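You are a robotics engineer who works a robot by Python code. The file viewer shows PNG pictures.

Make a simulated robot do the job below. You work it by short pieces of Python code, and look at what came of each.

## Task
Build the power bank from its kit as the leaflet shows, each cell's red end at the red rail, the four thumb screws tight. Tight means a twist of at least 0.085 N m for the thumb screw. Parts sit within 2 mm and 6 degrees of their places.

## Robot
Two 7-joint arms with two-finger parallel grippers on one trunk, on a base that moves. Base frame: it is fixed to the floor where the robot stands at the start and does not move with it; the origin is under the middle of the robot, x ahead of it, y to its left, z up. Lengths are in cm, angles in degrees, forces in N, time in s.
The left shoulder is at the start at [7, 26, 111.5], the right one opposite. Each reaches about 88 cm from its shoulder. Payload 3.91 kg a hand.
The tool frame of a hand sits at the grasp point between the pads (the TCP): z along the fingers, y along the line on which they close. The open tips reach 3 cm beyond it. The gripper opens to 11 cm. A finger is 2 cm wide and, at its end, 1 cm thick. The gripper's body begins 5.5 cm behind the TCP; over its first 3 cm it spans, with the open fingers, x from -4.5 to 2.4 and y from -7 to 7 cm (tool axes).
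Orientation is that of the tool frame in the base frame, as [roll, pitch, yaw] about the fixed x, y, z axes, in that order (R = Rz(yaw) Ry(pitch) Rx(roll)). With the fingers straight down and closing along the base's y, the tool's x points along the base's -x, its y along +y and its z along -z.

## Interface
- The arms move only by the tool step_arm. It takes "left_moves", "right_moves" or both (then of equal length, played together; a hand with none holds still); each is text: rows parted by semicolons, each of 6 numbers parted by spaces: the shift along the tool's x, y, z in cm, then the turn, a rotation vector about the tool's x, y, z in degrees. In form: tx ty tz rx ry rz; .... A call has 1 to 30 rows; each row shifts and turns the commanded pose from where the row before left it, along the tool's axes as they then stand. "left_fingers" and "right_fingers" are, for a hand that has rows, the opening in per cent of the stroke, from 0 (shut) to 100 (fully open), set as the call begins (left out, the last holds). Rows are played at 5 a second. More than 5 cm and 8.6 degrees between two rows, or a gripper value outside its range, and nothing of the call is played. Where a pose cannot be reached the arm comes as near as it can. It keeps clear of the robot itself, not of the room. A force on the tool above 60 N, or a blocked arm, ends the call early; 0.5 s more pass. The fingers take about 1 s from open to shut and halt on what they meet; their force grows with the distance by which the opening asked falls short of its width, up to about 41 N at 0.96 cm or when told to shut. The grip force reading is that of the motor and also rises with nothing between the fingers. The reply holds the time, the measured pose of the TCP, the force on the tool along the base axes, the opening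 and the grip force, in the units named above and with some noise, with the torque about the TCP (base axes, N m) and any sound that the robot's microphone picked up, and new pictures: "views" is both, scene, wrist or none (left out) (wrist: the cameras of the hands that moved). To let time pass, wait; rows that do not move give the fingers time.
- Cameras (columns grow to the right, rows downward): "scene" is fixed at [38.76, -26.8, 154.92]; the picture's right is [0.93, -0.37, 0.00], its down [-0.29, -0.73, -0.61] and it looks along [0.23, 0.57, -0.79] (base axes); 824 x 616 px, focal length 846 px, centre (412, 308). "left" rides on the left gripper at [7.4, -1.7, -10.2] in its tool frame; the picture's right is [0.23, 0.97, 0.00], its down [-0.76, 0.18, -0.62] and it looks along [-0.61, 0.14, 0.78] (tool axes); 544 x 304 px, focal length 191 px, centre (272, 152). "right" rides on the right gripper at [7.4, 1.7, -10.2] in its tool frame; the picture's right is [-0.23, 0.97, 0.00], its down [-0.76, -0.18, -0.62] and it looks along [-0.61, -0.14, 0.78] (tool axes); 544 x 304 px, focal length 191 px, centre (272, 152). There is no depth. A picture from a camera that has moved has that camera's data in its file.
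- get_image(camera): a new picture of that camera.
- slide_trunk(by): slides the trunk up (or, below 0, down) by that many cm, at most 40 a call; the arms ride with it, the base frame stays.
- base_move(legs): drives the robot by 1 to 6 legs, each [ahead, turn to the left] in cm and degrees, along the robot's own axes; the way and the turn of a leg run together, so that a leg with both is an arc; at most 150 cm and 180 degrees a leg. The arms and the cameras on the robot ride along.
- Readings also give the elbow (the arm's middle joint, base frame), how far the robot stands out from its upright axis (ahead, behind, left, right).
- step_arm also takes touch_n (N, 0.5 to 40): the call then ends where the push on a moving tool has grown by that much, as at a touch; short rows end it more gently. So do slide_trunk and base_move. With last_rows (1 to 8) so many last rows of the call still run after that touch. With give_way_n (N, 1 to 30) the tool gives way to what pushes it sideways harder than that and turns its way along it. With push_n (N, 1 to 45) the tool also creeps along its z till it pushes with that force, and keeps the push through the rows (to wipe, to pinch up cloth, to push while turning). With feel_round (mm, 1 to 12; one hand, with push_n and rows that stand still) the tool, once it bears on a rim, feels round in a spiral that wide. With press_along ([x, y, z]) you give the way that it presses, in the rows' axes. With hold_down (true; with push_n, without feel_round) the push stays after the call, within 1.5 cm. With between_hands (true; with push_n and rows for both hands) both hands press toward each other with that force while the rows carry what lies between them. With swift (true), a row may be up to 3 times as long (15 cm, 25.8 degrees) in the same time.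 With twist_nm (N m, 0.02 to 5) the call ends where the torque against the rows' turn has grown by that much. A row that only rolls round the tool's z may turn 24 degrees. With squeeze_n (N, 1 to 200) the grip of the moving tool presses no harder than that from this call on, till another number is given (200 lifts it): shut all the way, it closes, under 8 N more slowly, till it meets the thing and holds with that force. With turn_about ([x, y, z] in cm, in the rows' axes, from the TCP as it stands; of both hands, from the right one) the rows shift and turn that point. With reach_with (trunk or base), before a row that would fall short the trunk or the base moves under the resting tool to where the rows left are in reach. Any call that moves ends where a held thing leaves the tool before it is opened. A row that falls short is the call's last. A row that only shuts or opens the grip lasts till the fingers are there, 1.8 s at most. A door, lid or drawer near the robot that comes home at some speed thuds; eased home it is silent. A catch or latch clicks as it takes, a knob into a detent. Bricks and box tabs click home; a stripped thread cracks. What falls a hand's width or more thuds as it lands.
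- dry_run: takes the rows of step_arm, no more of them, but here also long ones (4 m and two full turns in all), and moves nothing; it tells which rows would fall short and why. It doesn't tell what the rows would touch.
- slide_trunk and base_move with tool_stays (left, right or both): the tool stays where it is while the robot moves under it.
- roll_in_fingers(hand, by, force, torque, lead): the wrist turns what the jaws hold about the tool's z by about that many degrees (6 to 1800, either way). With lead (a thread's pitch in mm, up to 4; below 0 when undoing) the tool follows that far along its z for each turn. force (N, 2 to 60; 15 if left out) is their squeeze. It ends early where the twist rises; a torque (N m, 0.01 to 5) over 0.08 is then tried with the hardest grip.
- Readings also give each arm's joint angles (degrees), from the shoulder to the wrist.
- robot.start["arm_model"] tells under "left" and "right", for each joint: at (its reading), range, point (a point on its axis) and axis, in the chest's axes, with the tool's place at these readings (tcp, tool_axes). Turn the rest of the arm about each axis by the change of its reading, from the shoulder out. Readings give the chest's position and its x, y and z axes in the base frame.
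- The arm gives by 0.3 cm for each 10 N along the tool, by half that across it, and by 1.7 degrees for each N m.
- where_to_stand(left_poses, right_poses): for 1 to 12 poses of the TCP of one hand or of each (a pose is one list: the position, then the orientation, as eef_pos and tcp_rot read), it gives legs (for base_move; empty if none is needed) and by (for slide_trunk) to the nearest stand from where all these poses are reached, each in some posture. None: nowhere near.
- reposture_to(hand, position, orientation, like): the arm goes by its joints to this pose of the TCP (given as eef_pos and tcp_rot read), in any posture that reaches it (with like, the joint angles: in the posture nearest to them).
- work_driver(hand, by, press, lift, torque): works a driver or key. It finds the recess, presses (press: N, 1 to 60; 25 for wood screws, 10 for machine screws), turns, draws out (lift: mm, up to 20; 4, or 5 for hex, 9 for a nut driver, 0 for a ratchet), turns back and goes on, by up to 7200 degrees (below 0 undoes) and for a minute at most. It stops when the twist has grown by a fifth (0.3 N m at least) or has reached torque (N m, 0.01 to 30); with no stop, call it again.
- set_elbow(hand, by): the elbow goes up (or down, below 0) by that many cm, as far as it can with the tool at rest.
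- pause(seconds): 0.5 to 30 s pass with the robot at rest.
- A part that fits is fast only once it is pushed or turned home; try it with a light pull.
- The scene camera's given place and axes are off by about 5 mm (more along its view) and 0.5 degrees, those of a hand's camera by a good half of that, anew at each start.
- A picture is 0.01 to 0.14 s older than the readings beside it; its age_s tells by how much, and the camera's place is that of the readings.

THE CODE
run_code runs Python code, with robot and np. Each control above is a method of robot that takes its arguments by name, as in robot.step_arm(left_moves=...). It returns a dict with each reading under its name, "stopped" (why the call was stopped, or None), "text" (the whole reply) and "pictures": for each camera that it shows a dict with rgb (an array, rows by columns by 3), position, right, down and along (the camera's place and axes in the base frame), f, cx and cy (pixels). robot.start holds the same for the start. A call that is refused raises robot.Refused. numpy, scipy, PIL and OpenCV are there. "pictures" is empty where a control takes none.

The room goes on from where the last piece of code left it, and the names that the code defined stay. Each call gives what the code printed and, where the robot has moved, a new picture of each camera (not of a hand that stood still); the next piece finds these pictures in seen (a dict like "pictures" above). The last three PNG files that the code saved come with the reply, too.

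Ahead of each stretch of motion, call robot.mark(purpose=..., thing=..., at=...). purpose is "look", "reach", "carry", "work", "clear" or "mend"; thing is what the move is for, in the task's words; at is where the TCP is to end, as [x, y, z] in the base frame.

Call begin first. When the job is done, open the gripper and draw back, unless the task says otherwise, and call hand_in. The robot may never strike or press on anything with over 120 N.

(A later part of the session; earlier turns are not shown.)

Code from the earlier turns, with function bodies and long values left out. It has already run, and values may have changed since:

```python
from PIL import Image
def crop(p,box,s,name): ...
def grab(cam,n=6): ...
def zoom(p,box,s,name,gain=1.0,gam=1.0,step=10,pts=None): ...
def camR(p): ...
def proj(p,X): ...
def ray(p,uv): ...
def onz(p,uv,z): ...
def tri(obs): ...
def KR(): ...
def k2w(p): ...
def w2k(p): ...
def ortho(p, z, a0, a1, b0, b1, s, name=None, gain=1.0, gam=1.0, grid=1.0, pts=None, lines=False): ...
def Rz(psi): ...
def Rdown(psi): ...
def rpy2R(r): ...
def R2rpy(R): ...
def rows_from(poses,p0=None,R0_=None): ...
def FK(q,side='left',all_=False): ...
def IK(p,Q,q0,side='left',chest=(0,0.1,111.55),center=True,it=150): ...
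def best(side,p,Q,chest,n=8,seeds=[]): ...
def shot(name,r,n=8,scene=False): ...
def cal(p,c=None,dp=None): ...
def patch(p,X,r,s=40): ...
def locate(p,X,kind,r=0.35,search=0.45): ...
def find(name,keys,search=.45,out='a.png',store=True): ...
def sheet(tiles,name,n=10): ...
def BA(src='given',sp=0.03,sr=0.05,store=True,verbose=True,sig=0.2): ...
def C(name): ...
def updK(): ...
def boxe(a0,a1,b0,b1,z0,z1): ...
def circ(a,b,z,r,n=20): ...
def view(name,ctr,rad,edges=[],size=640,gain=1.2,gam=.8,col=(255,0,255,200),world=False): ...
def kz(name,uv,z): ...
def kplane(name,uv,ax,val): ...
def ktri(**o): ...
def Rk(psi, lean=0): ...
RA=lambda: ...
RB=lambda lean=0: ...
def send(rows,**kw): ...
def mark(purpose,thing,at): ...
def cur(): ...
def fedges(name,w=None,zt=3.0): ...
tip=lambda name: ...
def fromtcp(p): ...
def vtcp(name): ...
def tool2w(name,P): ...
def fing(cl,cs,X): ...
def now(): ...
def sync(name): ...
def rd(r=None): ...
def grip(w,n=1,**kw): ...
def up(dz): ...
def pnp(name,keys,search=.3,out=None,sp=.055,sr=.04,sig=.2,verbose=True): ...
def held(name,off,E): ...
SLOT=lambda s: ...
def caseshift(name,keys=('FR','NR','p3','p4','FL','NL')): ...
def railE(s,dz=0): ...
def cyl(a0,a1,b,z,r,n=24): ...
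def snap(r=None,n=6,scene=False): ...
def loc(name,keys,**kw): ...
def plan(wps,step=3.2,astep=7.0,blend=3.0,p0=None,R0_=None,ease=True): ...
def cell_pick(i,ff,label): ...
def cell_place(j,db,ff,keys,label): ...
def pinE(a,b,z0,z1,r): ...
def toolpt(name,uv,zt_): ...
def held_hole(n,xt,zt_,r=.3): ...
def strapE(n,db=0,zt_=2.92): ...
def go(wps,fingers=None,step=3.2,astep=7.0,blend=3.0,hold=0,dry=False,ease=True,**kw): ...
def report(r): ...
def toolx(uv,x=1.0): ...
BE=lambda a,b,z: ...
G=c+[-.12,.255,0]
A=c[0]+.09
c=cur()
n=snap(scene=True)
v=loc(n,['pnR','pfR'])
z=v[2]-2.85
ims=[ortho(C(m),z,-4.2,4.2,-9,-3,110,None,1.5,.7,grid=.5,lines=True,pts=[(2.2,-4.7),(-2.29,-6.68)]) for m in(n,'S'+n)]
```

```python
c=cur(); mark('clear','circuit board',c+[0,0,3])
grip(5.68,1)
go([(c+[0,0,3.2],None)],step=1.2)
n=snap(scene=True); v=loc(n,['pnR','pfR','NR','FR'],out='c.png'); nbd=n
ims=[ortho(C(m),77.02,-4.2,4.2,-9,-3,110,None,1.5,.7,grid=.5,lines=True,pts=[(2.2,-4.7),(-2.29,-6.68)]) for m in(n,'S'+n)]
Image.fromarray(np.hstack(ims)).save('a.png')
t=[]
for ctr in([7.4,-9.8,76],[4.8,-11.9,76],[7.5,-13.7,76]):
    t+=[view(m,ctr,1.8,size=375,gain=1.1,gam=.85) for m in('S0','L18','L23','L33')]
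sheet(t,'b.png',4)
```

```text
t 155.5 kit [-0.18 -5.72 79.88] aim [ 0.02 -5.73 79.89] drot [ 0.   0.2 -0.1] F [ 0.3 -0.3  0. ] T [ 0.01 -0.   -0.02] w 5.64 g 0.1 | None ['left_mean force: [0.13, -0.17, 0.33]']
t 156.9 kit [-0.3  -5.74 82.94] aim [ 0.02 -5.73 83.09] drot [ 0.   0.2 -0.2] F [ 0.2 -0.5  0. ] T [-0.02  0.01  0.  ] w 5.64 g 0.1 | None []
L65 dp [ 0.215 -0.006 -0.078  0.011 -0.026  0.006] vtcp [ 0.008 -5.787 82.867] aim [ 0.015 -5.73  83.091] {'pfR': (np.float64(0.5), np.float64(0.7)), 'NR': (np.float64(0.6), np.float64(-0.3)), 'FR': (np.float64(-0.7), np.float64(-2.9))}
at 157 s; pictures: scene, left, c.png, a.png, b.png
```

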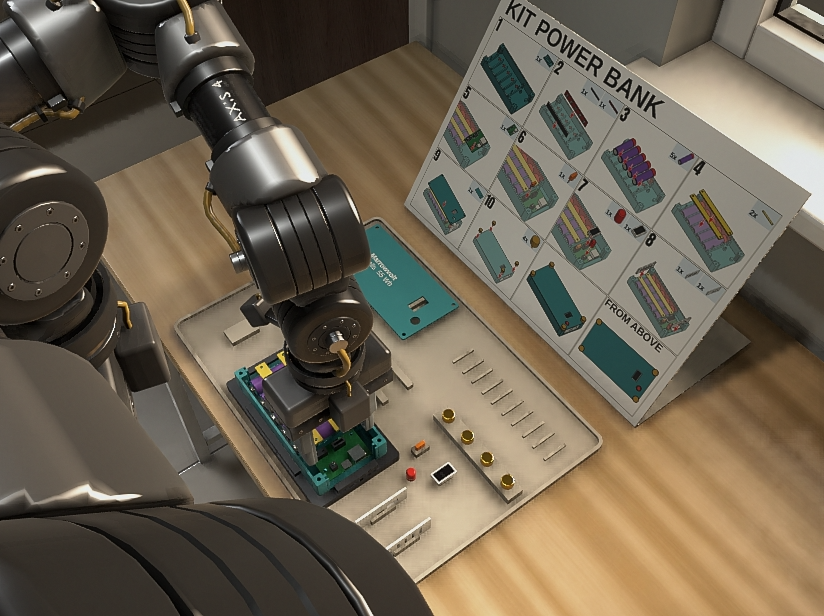

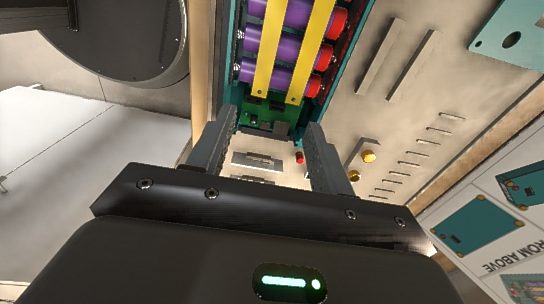

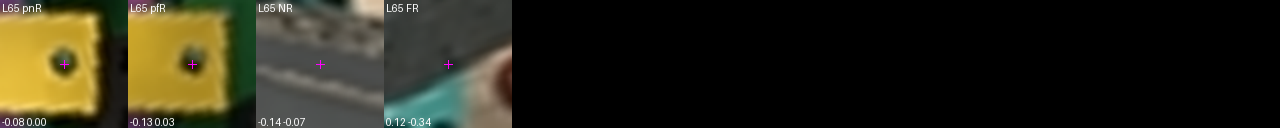

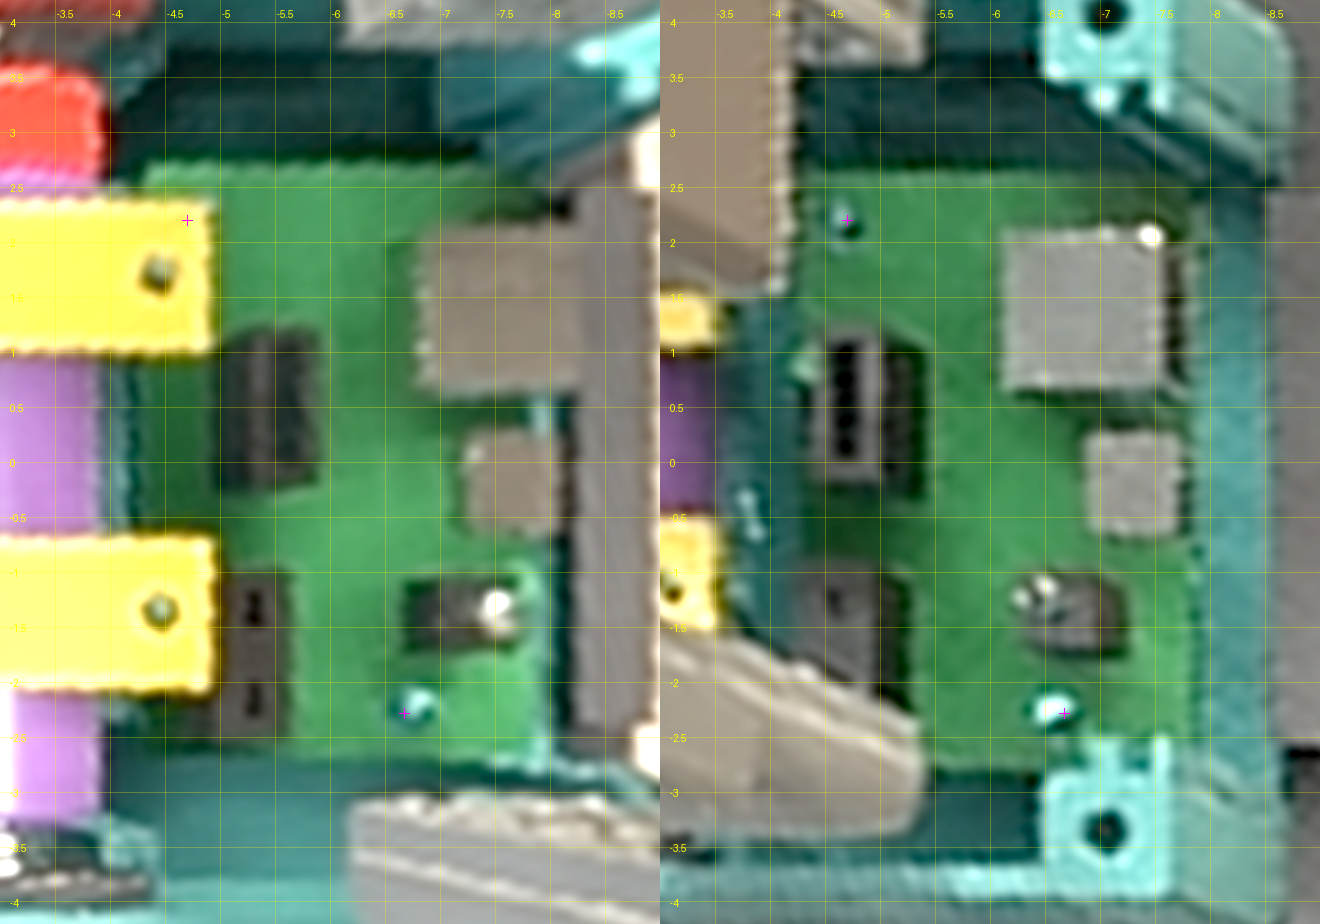

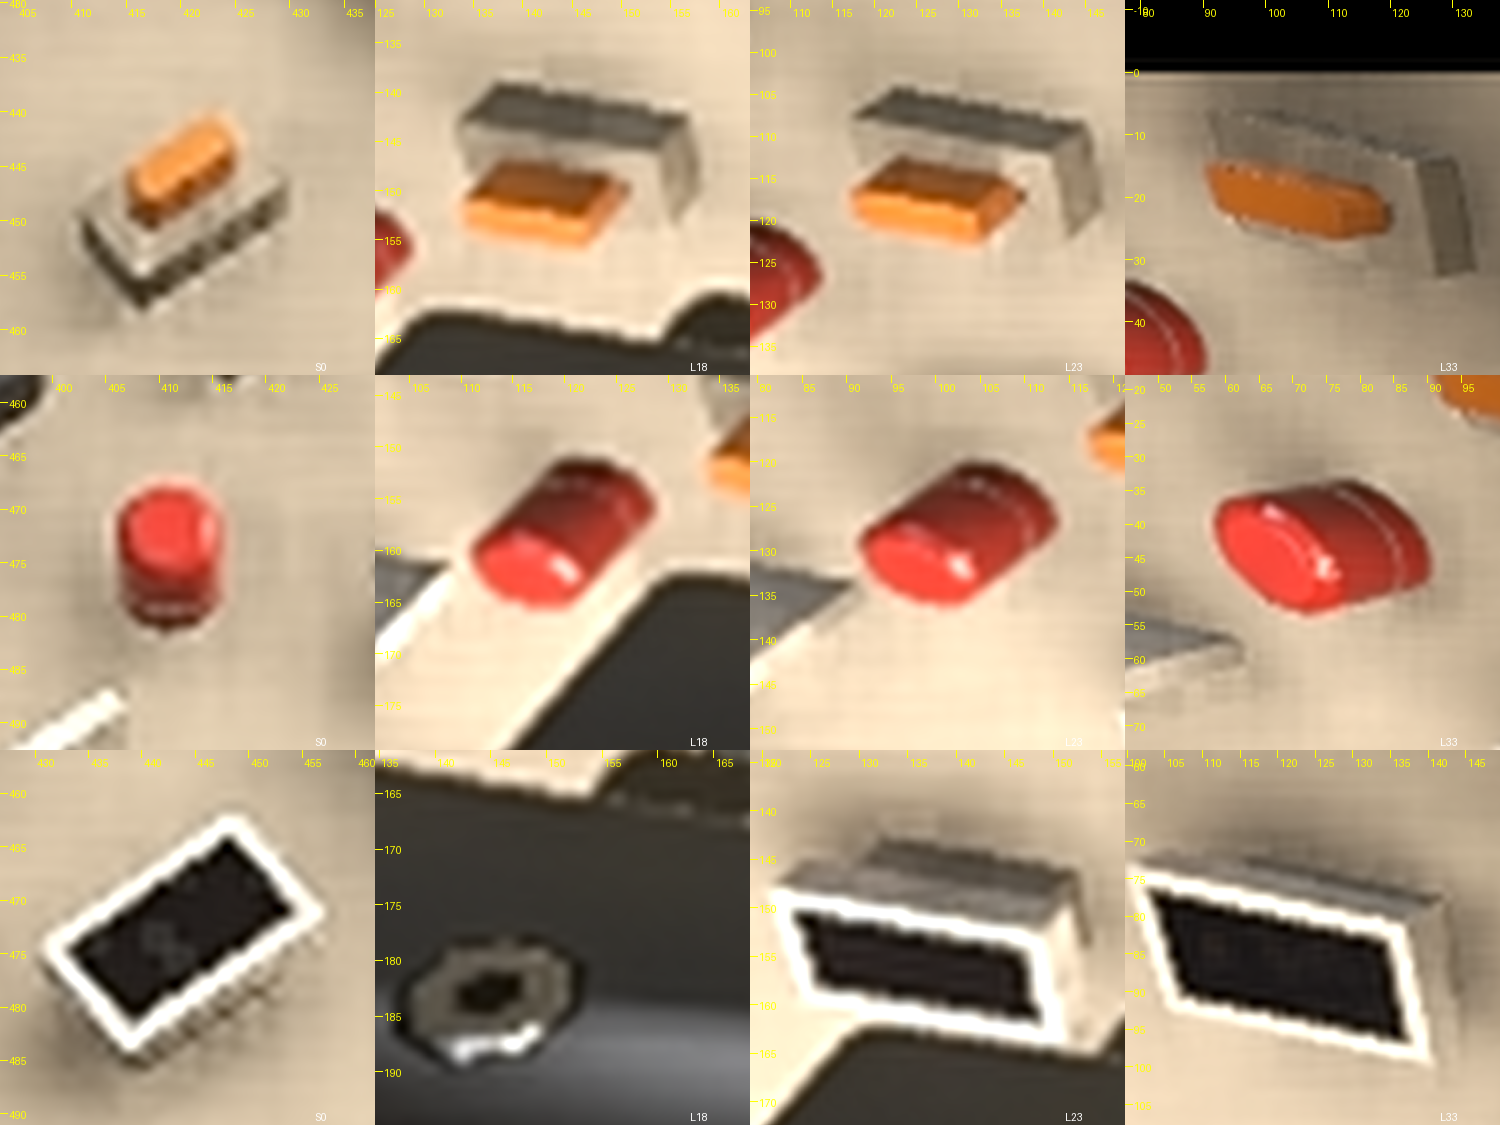

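```python
loc(nbd,['pnR','pfR'])
print('fuse top',ktri(S0=(420,444.6),L18=(140.8,152.7),L23=(126,119.5),L33=(101,20)))
print('cap top',ktri(S0=(410.8,471.8),L18=(116,161.7),L23=(97.3,131.8),L33=(66.7,44.8)))
print('disp top',ktri(S0=(443.8,473.3),L23=(135.8,156),L33=(119.5,86)))
def otri(z,**o): return ktri(**{m:tuple(proj(C(m),k2w([ab[0],ab[1],z]))[0]) for m,ab in o.items()})
off=np.array([0.16,-6.08-14.55,77.02-76.02])
for nm,o in {'slot1':dict(L4=(-1.93,15.33),L2=(-1.85,15.38),S0=(-1.33,16.3)),'slot2':dict(L4=(-2.80,15.33),L2=(-2.70,15.38),S0=(-2.12,16.28)),'hdr':dict(L4=(-.14,15.06),L2=(-.06,15.14),S0=(.42,16.22)),'stem':dict(L4=(-2.12,13.08),L2=(-1.98,13.22),S0=(-1.42,14.54))}.items():
    X,e=otri(76.0,**o); print(nm,X,e,X+off)
FH=boxe(-2.52,-1.02,-5.3,-4.62,77.02,77.75)+boxe(-1.5,-1.2,-5.0,-4.92,77.75,77.75)+boxe(-2.33,-2.03,-5.0,-4.92,77.75,77.75)
HD=boxe(-.28,1.1,-5.35,-4.72,77.02,77.75)+boxe(-.12,.95,-5.16,-4.92,77.75,77.75)
SW=boxe(-1.72,-1.08,-7.28,-6.64,77.02,77.6)+pinE(-1.4,-6.96,77.6,78.1,.15)
E=FH+HD+SW; E0=[tuple(np.array(e)-off) for e in E]
sheet([view('L4',np.array([-.8,-5.8,77.5])-off,2.4,E0,size=500,gain=1.6,gam=.7),view('L59',np.array([-.8,-5.8,77.5])-off,2.4,E0,size=500,gain=1.9,gam=.7),view('S0',np.array([-.8,-5.8,77.5])-off,2.4,E0,size=500,gain=1.6,gam=.7),
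view(nbd,[-.8,-5.8,77.5],2.4,E,size=500,gain=1.6,gam=.7),view('L64',[-.8,-5.8,77.5],2.4,E,size=500,gain=1.6,gam=.7),view('S'+nbd,[-.8,-5.8,77.5],2.4,E,size=500,gain=1.6,gam=.7)],'a.png',3)
```

```text
L65 dp [ 0.206  0.024  0.055  0.001 -0.031  0.008] vtcp [ 0.007 -5.758 83.003] aim [ 0.015 -5.73  83.091] {}
fuse top (array([ 7.394, -9.815, 76.472]), np.float64(2.2))
cap top (array([  4.768, -11.713,  76.359]), np.float64(1.5))
disp top (array([  7.382, -13.816,  76.343]), np.float64(0.9))
slot1 [-1.496 15.663 76.806] 0.3 [-1.336 -4.967 77.806]
slot2 [-2.298 15.659 76.81 ] 0.1 [-2.138 -4.971 77.81 ]
hdr [ 0.234 15.475 76.927] 0.4 [ 0.394 -5.155 77.927]
stem [-1.569 13.706 77.033] 0.9 [-1.409 -6.924 78.033]
at 157 s; pictures: a.png
```

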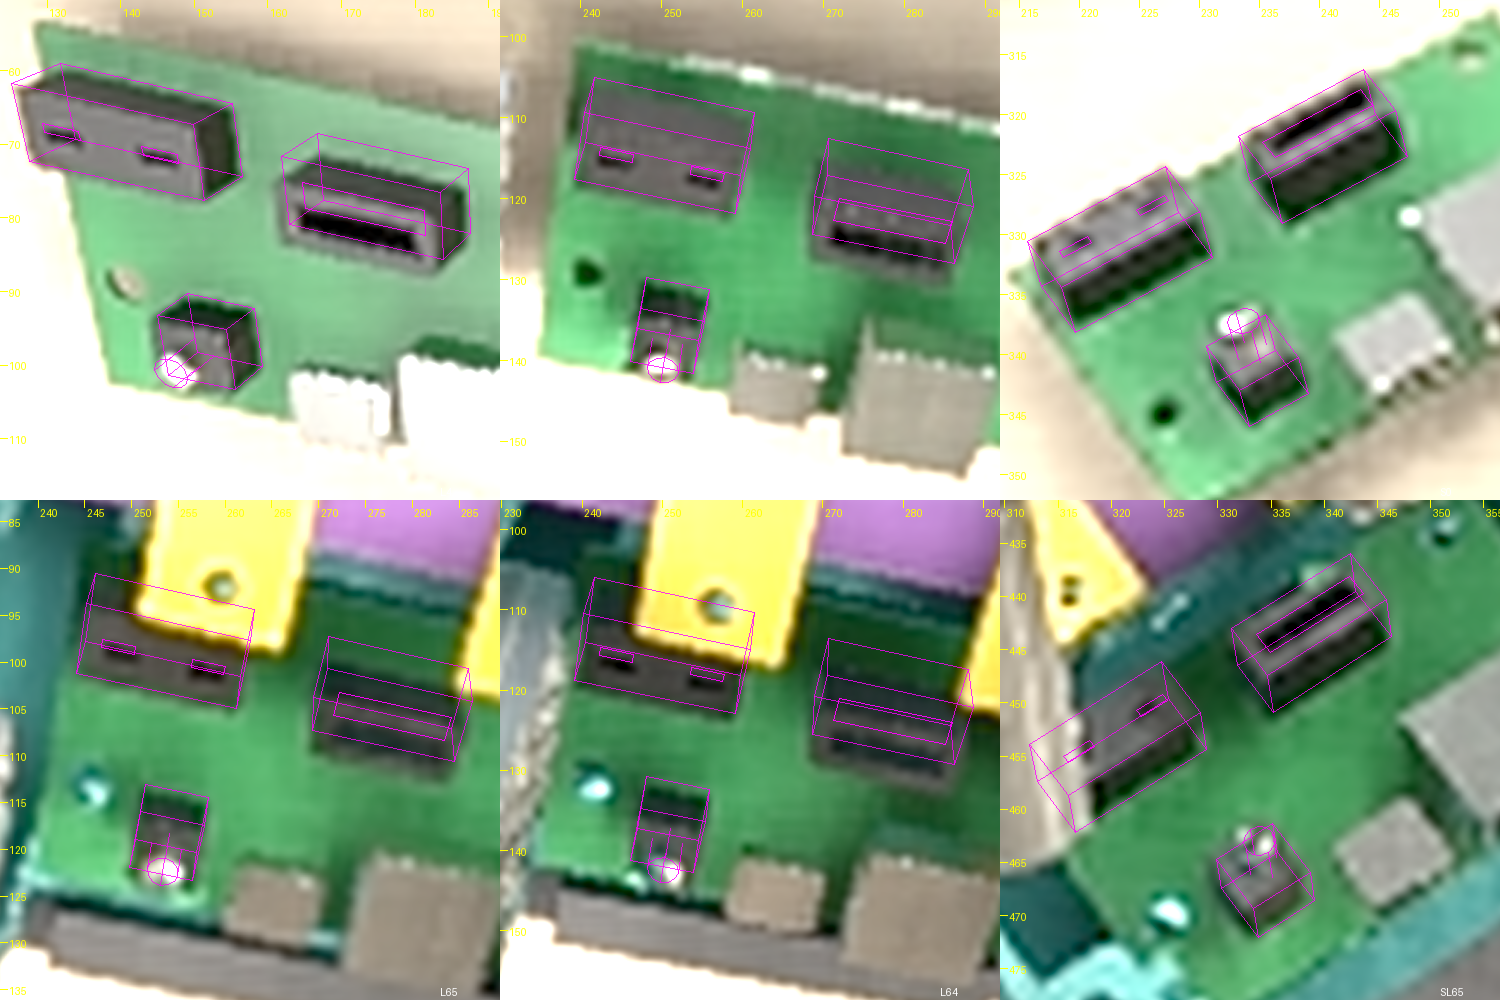

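```python
c=cur(); T=np.array([7.39,-10.365,79.27]); mark('reach','fuse',T)
go([([c[0]+2,c[1]-1.2,83.3],None),(T+[0,0,3.6],None),(T+[0,0,1.0],RA())],fingers=1.8,blend=1.5,step=2.0,hold=1)
n=snap(scene=True); v=loc(n,['FR'],out='b.png')
FU=lambda a,b,z:boxe(a-.6,a+.6,b-.22,b+.22,z-.55,z)
CAP=lambda a,b,z:circ(a,b,z,.47)+circ(a,b,z-1.1,.47)
DI=lambda a,b,z:boxe(a-1.2,a+1.2,b-.7,b+.7,z-.45,z)
E=FU(7.39,-9.815,76.46)+CAP(4.77,-11.71,76.36)+DI(7.38,-13.82,76.34)
sheet([view(n,[6.6,-11,76.3],3.4,E,size=760),view('S'+n,[6.6,-11.5,76.3],3.4,E,size=760)],'a.png',2)
```

```text
t 159.8 kit [  7.08 -10.48  80.15] aim [  7.39 -10.37  80.27] drot [ 0.1  0.2 -0.1] F [ 0.3 -0.2  0.1] T [-0.   -0.02 -0.04] w 1.83 g 0.0 | None []
L66 dp [ 0.023  0.12  -0.055  0.016 -0.003  0.001] vtcp [  7.169 -10.389  80.059] aim [  7.39  -10.365  80.27 ] {}
at 160 s; pictures: scene, left, b.png, a.png
```

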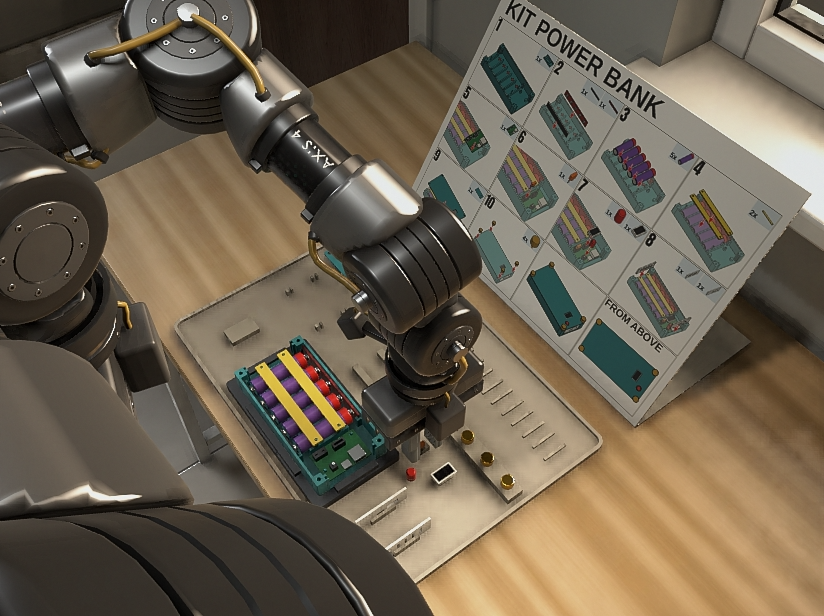

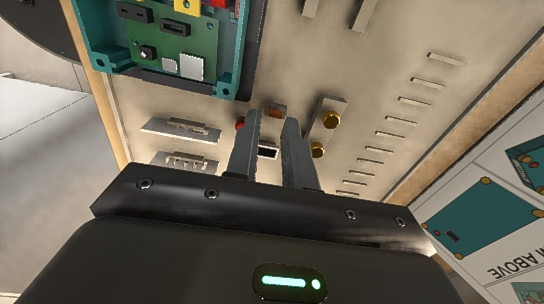

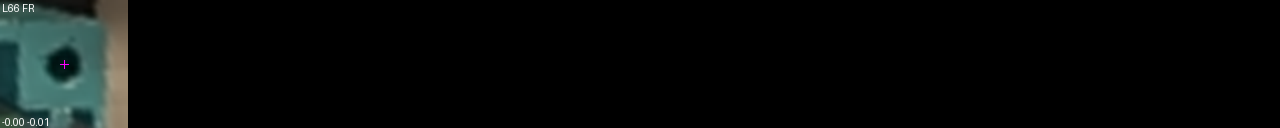

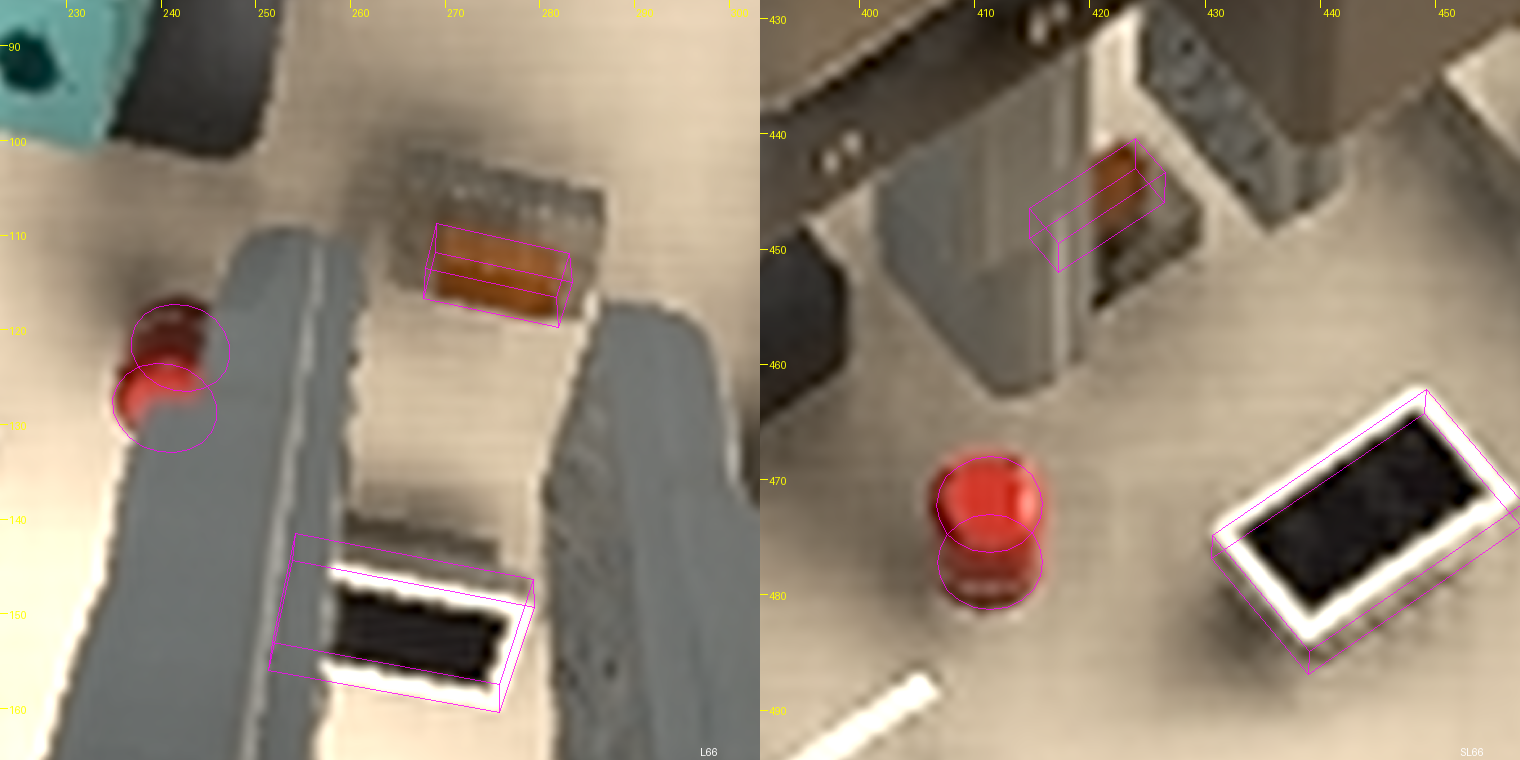

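```python
v=loc(n,['FR','NR']); n66=n
FH=boxe(-2.49,-.99,-5.31,-4.63,77.02,77.8)+boxe(-1.53,-1.14,-5.04,-4.9,77.8,77.8)+boxe(-2.33,-1.94,-5.04,-4.9,77.8,77.8)
HD=boxe(-.29,1.08,-5.47,-4.84,77.02,77.92)+boxe(-.16,.95,-5.3,-5.01,77.92,77.92)
SW=boxe(-1.73,-1.09,-7.27,-6.63,77.02,77.6)+pinE(-1.41,-6.95,77.6,78.05,.15)
SOCK=FH+HD+SW
sync(n)
go([([7.39,-10.37,79.85],None),([7.39,-10.37,79.27],None)],step=.4,blend=.1,hold=1)
n=snap(scene=True); v=loc(n,['FR','NR'])
FU=lambda a,b,z:boxe(a-.55,a+.55,b-.2,b+.2,z-.55,z)
E=FU(7.39,-9.815,76.46)
sheet([view(n66,[-.6,-5.8,77.5],2.2,SOCK,gain=1.6,gam=.7),view('S'+n66,[-.6,-5.8,77.5],2.2,SOCK,gain=1.6,gam=.7),view(n,[7.39,-10,76.3],1.8,E),view('S'+n,[7.39,-10,76.3],1.8,E)],'a.png',2)
```

```text
L66 dp [0.017 0.137 0.024 0.011 0.008 0.008] vtcp [  7.167 -10.372  80.138] aim [  7.39  -10.365  80.27 ] {}
t 161.1 kit [  7.48 -10.54  79.33] aim [  7.39 -10.37  79.27] drot [ 0.1  0.2 -0.1] F [-0.3  0.1 -0.8] T [ 0.03  0.02 -0.04] w 1.83 g 0.1 | None []
L67 dp [0.069 0.086 0.015 0.006 0.002 0.012] vtcp [  7.522 -10.392  79.341] aim [  7.39 -10.37  79.27] {}
at 161 s; pictures: scene, left, a.png
```

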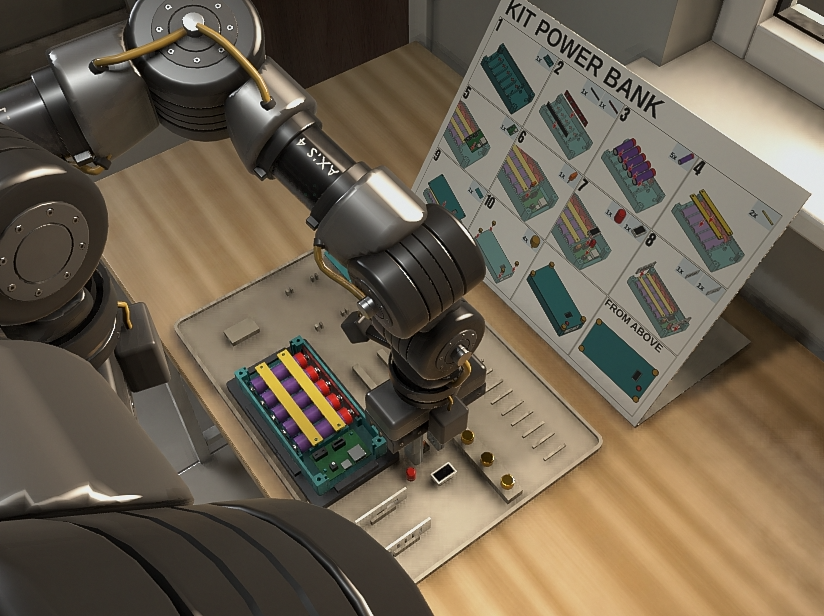

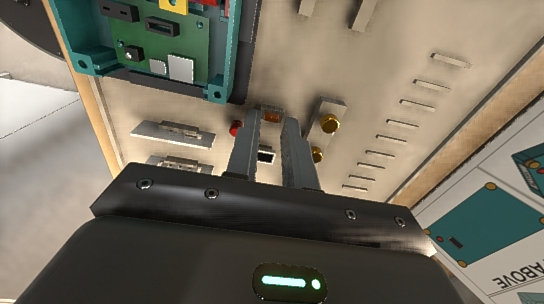

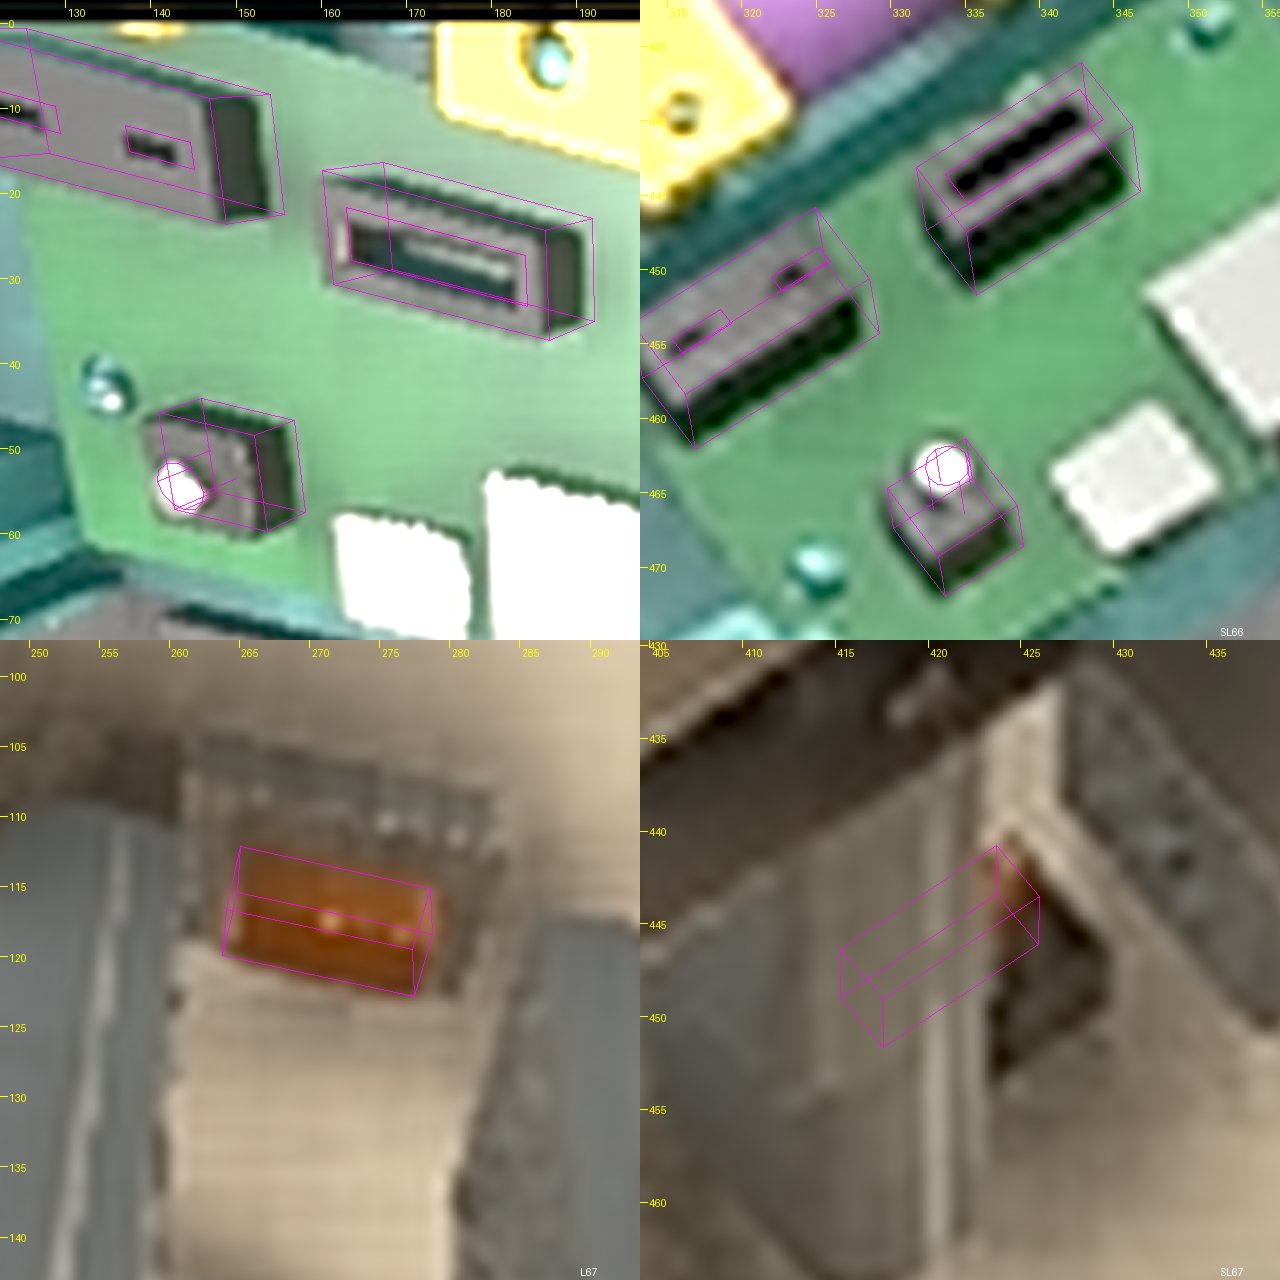

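```python
sync(n); go([(cur()+[-.09,.01,-.05],None)])
r=grip(0,squeeze_n=200); n=snap(); nf=n; v=loc(n,['FR','NR']); vf=v.copy()
E=FU(v[0],-9.815,76.46); t=[view(n,[7.39,-10,76.3],1.8,E)]
off=np.array([v[0],-9.815,76.46])-v; print('fuse top rel. TCP',off)
T=np.array([-1.74,-4.98,78.35])-off; mark('carry','fuse',T); c=cur()
go([([c[0],c[1],84.0],None),(T+[0,0,2.9],None),(T+[0,0,1.2],None)],blend=1.6,step=2.2,hold=1)
n=snap(scene=True); v=loc(n,['pnR','pfR','FR'],out='b.png')
E=FU(*(v+off))+SOCK
t+=[view(n,[-1.74,-5,78.5],1.8,E,gain=1.5,gam=.7),view('S'+n,[-1.74,-5,78.5],2.2,E,gain=1.5,gam=.7),view(n,[-1.74,-5,78.5],1.8,gain=1.5,gam=.7)]
sheet(t,'a.png',2)
```

```text
t 161.6 kit [  7.29 -10.39  79.25] aim [  7.43 -10.38  79.29] drot [ 0.1  0.1 -0.1] F [ 0.2 -0.3 -1.1] T [-0.02 -0.    0.  ] w 1.83 g 0.1 | None []
t 162.4 kit [  7.3  -10.37  79.23] aim [  7.43 -10.38  79.29] drot [ 0.1  0.2 -0.1] F [-0.8  0.8 -1. ] T [ 0.04 -0.    0.01] w 0.97 g 40.5 | None ['left_mean force: [0.08, 0.0, -0.15]']
L68 dp [ 0.085  0.048  0.045 -0.     0.003  0.014] vtcp [  7.431 -10.315  79.291] aim [  7.432 -10.382  79.291] {}
fuse top rel. TCP [ 0.     0.5   -2.831]
t 165.7 kit [-1.83 -5.35 82.4 ] aim [-1.74 -5.48 82.38] drot [ 0.1  0.1 -0.1] F [ 1.1  0.  -0.5] T [ 0.04 -0.01  0.03] w 0.97 g 40.8 | None []
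L69 dp [ 0.123  0.023 -0.039  0.009 -0.01  -0.   ] vtcp [-1.698 -5.375 82.431] aim [-1.74  -5.48  82.381] {'FR': (np.float64(-0.4), np.float64(-0.5))}
at 167 s; pictures: scene, left, b.png, a.png
```

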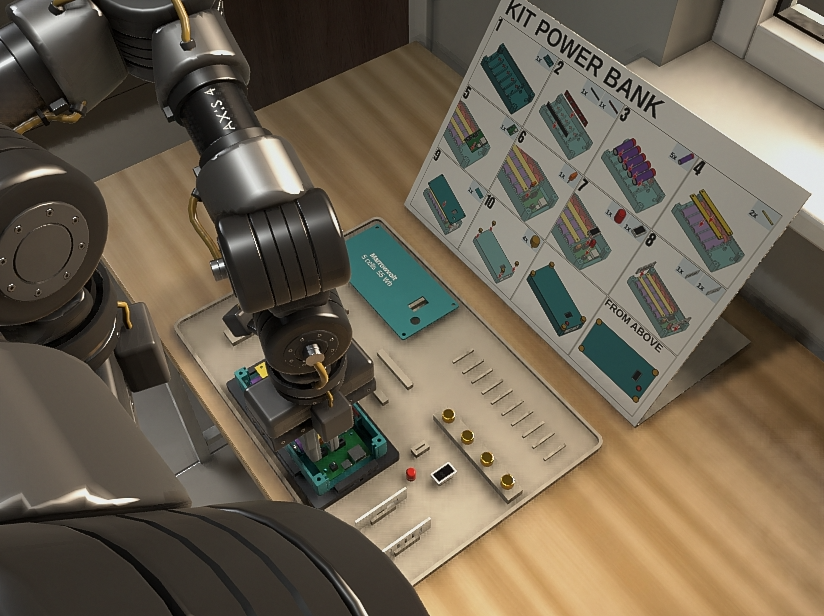

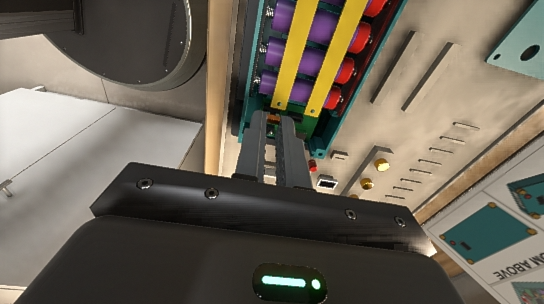

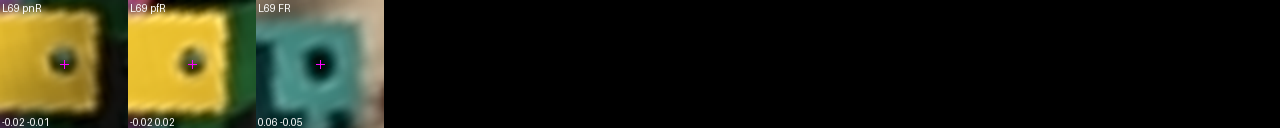

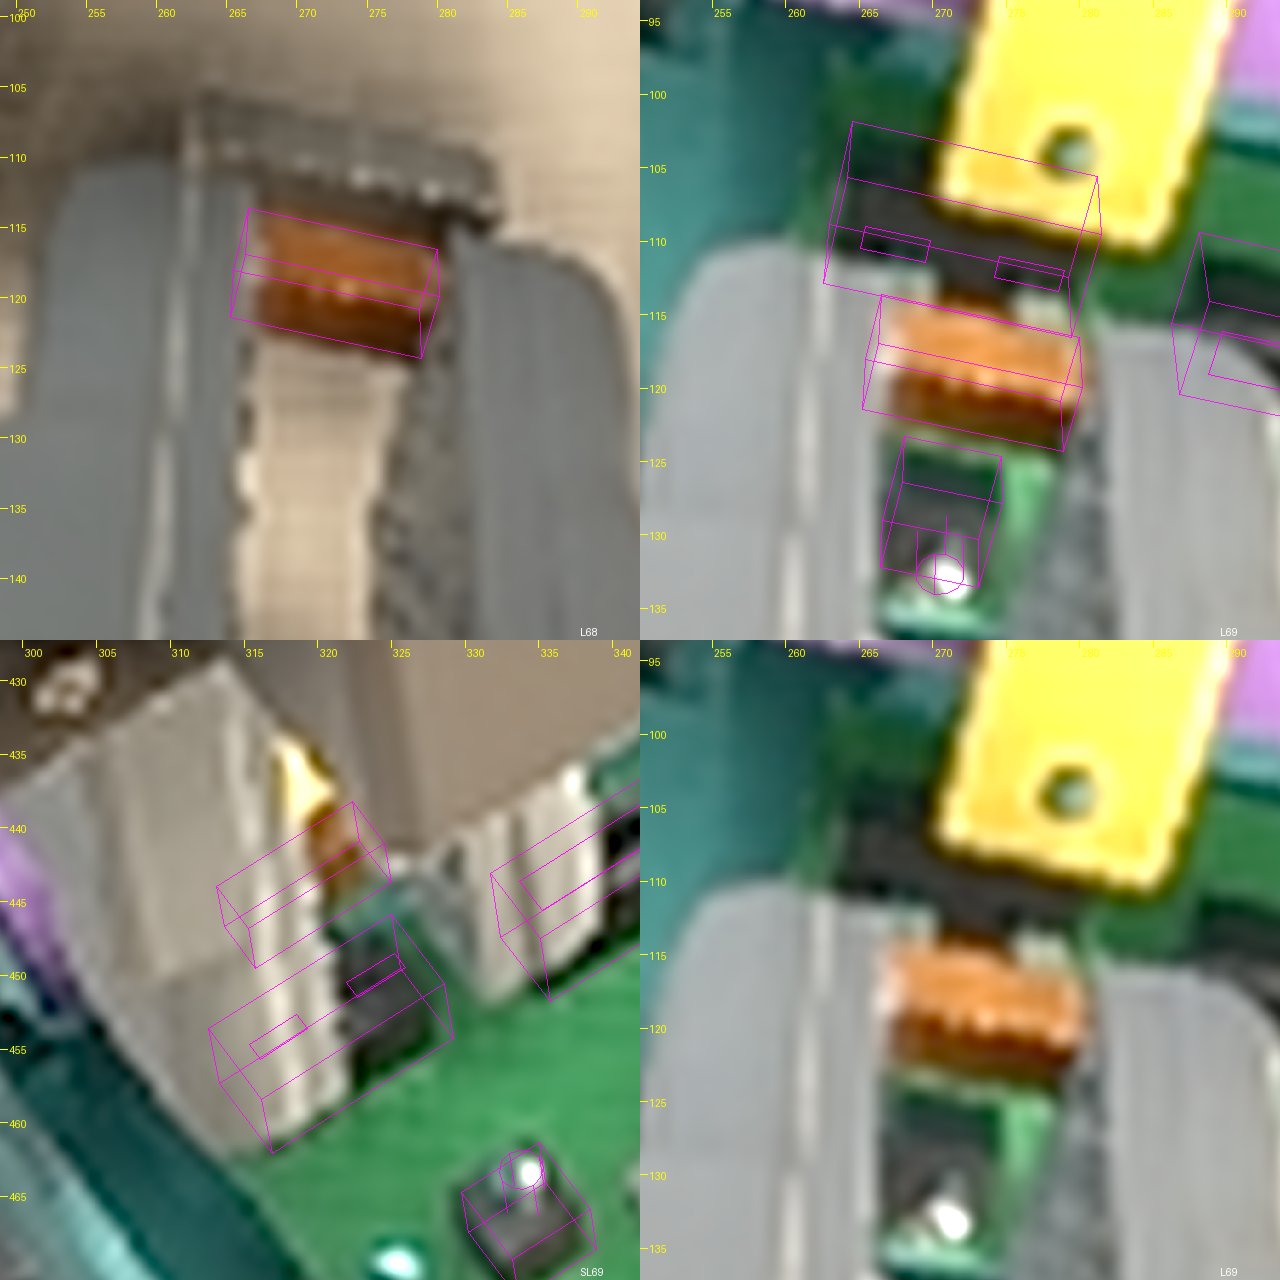

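```python
for uv in[(268,113),(277,114.5)]: print(toolpt(n,uv,3.65))
FH=boxe(-2.53,-1.03,-5.325,-4.645,77.02,77.8)+boxe(-1.55,-1.21,-5.04,-4.93,77.8,77.8)+boxe(-2.35,-2.01,-5.04,-4.93,77.8,77.8); SOCK=FH+HD+SW
sync(n); c=cur(); G=np.array([-1.81,-5.485,81.98]); G2=c+(G-c)*[.8,.8,1]
go([(G2,None)],step=.3,hold=1)
n=snap(scene=True); v=loc(n,['pnR','pfR','FR'])
off=np.array([.03,.5,-2.83])
FU2=lambda a,b,z:FU(a,b,z)+boxe(a-.53,a-.27,b-.03,b+.03,z-1.1,z-.55)+boxe(a+.27,a+.53,b-.03,b+.03,z-1.1,z-.55)
E=FU2(*(v+off))+SOCK
sheet([view(n,[-1.74,-5,78.2],1.4,E,gain=1.8,gam=.6),view('S'+n,[-1.74,-5,78.2],1.8,E,gain=1.5,gam=.7),view(n,[-1.74,-5,78.2],1.4,gain=1.8,gam=.6),view('S'+n,[-1.74,-5,78.2],1.8,gain=1.5,gam=.7)],'a.png',2)
```

```text
[ 0.645 -0.414  3.65 ]
[0.684 0.322 3.65 ]
t 168.4 kit [-2.   -5.53 82.08] aim [-1.79 -5.46 81.98] drot [ 0.1  0.1 -0.1] F [-1.   0.9  0.3] T [ 0.02 -0.01  0.01] w 0.97 g 41.4 | None []
L70 dp [ 0.137 -0.016 -0.005  0.002 -0.012 -0.001] vtcp [-1.852 -5.53  81.997] aim [-1.788 -5.463 81.98 ] {'FR': (np.float64(-0.6), np.float64(-0.5))}
at 170 s; pictures: scene, left, a.png
```

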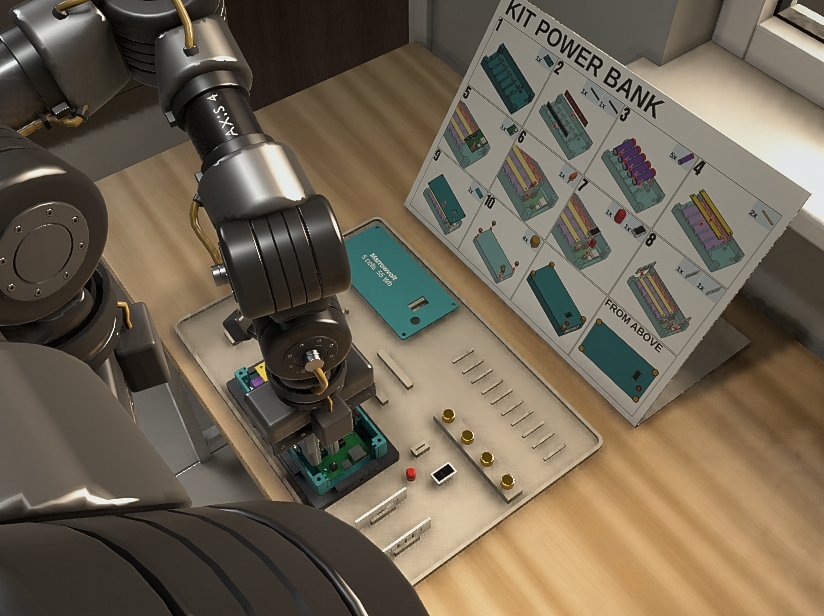

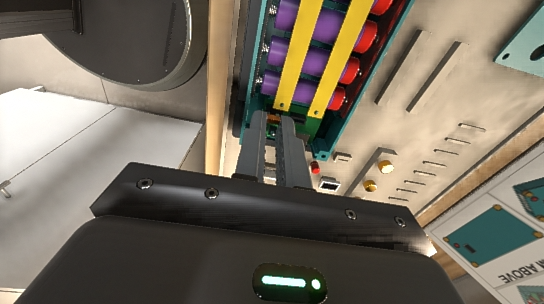

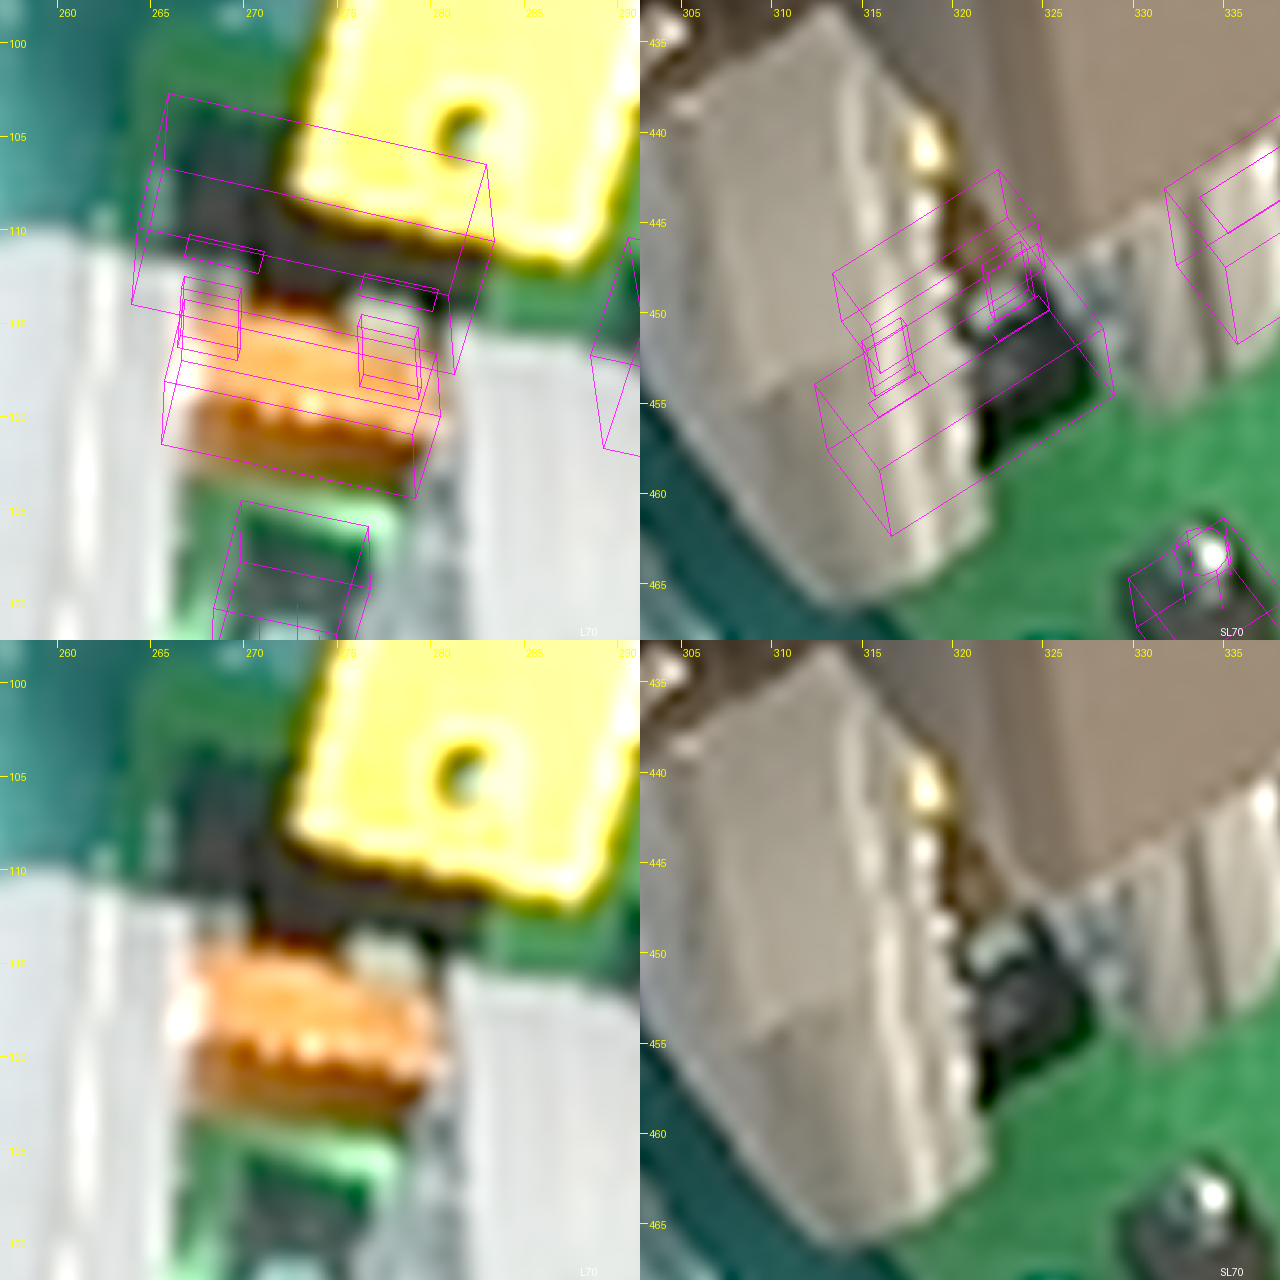

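```python
sync(n); c=cur(); G=c+[.04,.015,0]
r=go([(G+[0,0,-.05],None),(G+[0,0,-1.1],None)],step=.1,blend=.02,ease=False,touch_n=3)
n=snap(scene=True); v=loc(n,['pnR','pfR','FR'])
E=FU2(*(v+off))+SOCK
sheet([view(n,[-1.74,-5,78.2],1.4,E,gain=1.8,gam=.6),view('S'+n,[-1.74,-5,78.2],1.8,E,gain=1.5,gam=.7),view(n,[-1.74,-5,78.2],1.4,gain=1.8,gam=.6),view('S'+n,[-1.74,-5,78.2],1.8,gain=1.5,gam=.7)],'a.png',2)
```

```text
t 172.8 kit [-1.96 -5.57 81.68] aim [-1.81 -5.51 80.9 ] drot [ 0.1  0.1 -0.1] F [0.2 0.3 0.4] T [ 0.   -0.02  0.05] w 0.97 g 40.9 | TOUCH stopped in row 5 ( []
L71 dp [ 0.163  0.052 -0.016  0.012 -0.015  0.004] vtcp [-1.804 -5.562 81.708] aim [-1.812 -5.515 81.679] {'pfR': (np.float64(0.5), np.float64(0.3)), 'FR': (np.float64(-0.3), np.float64(-0.5))}
at 173 s; pictures: scene, a.png
```

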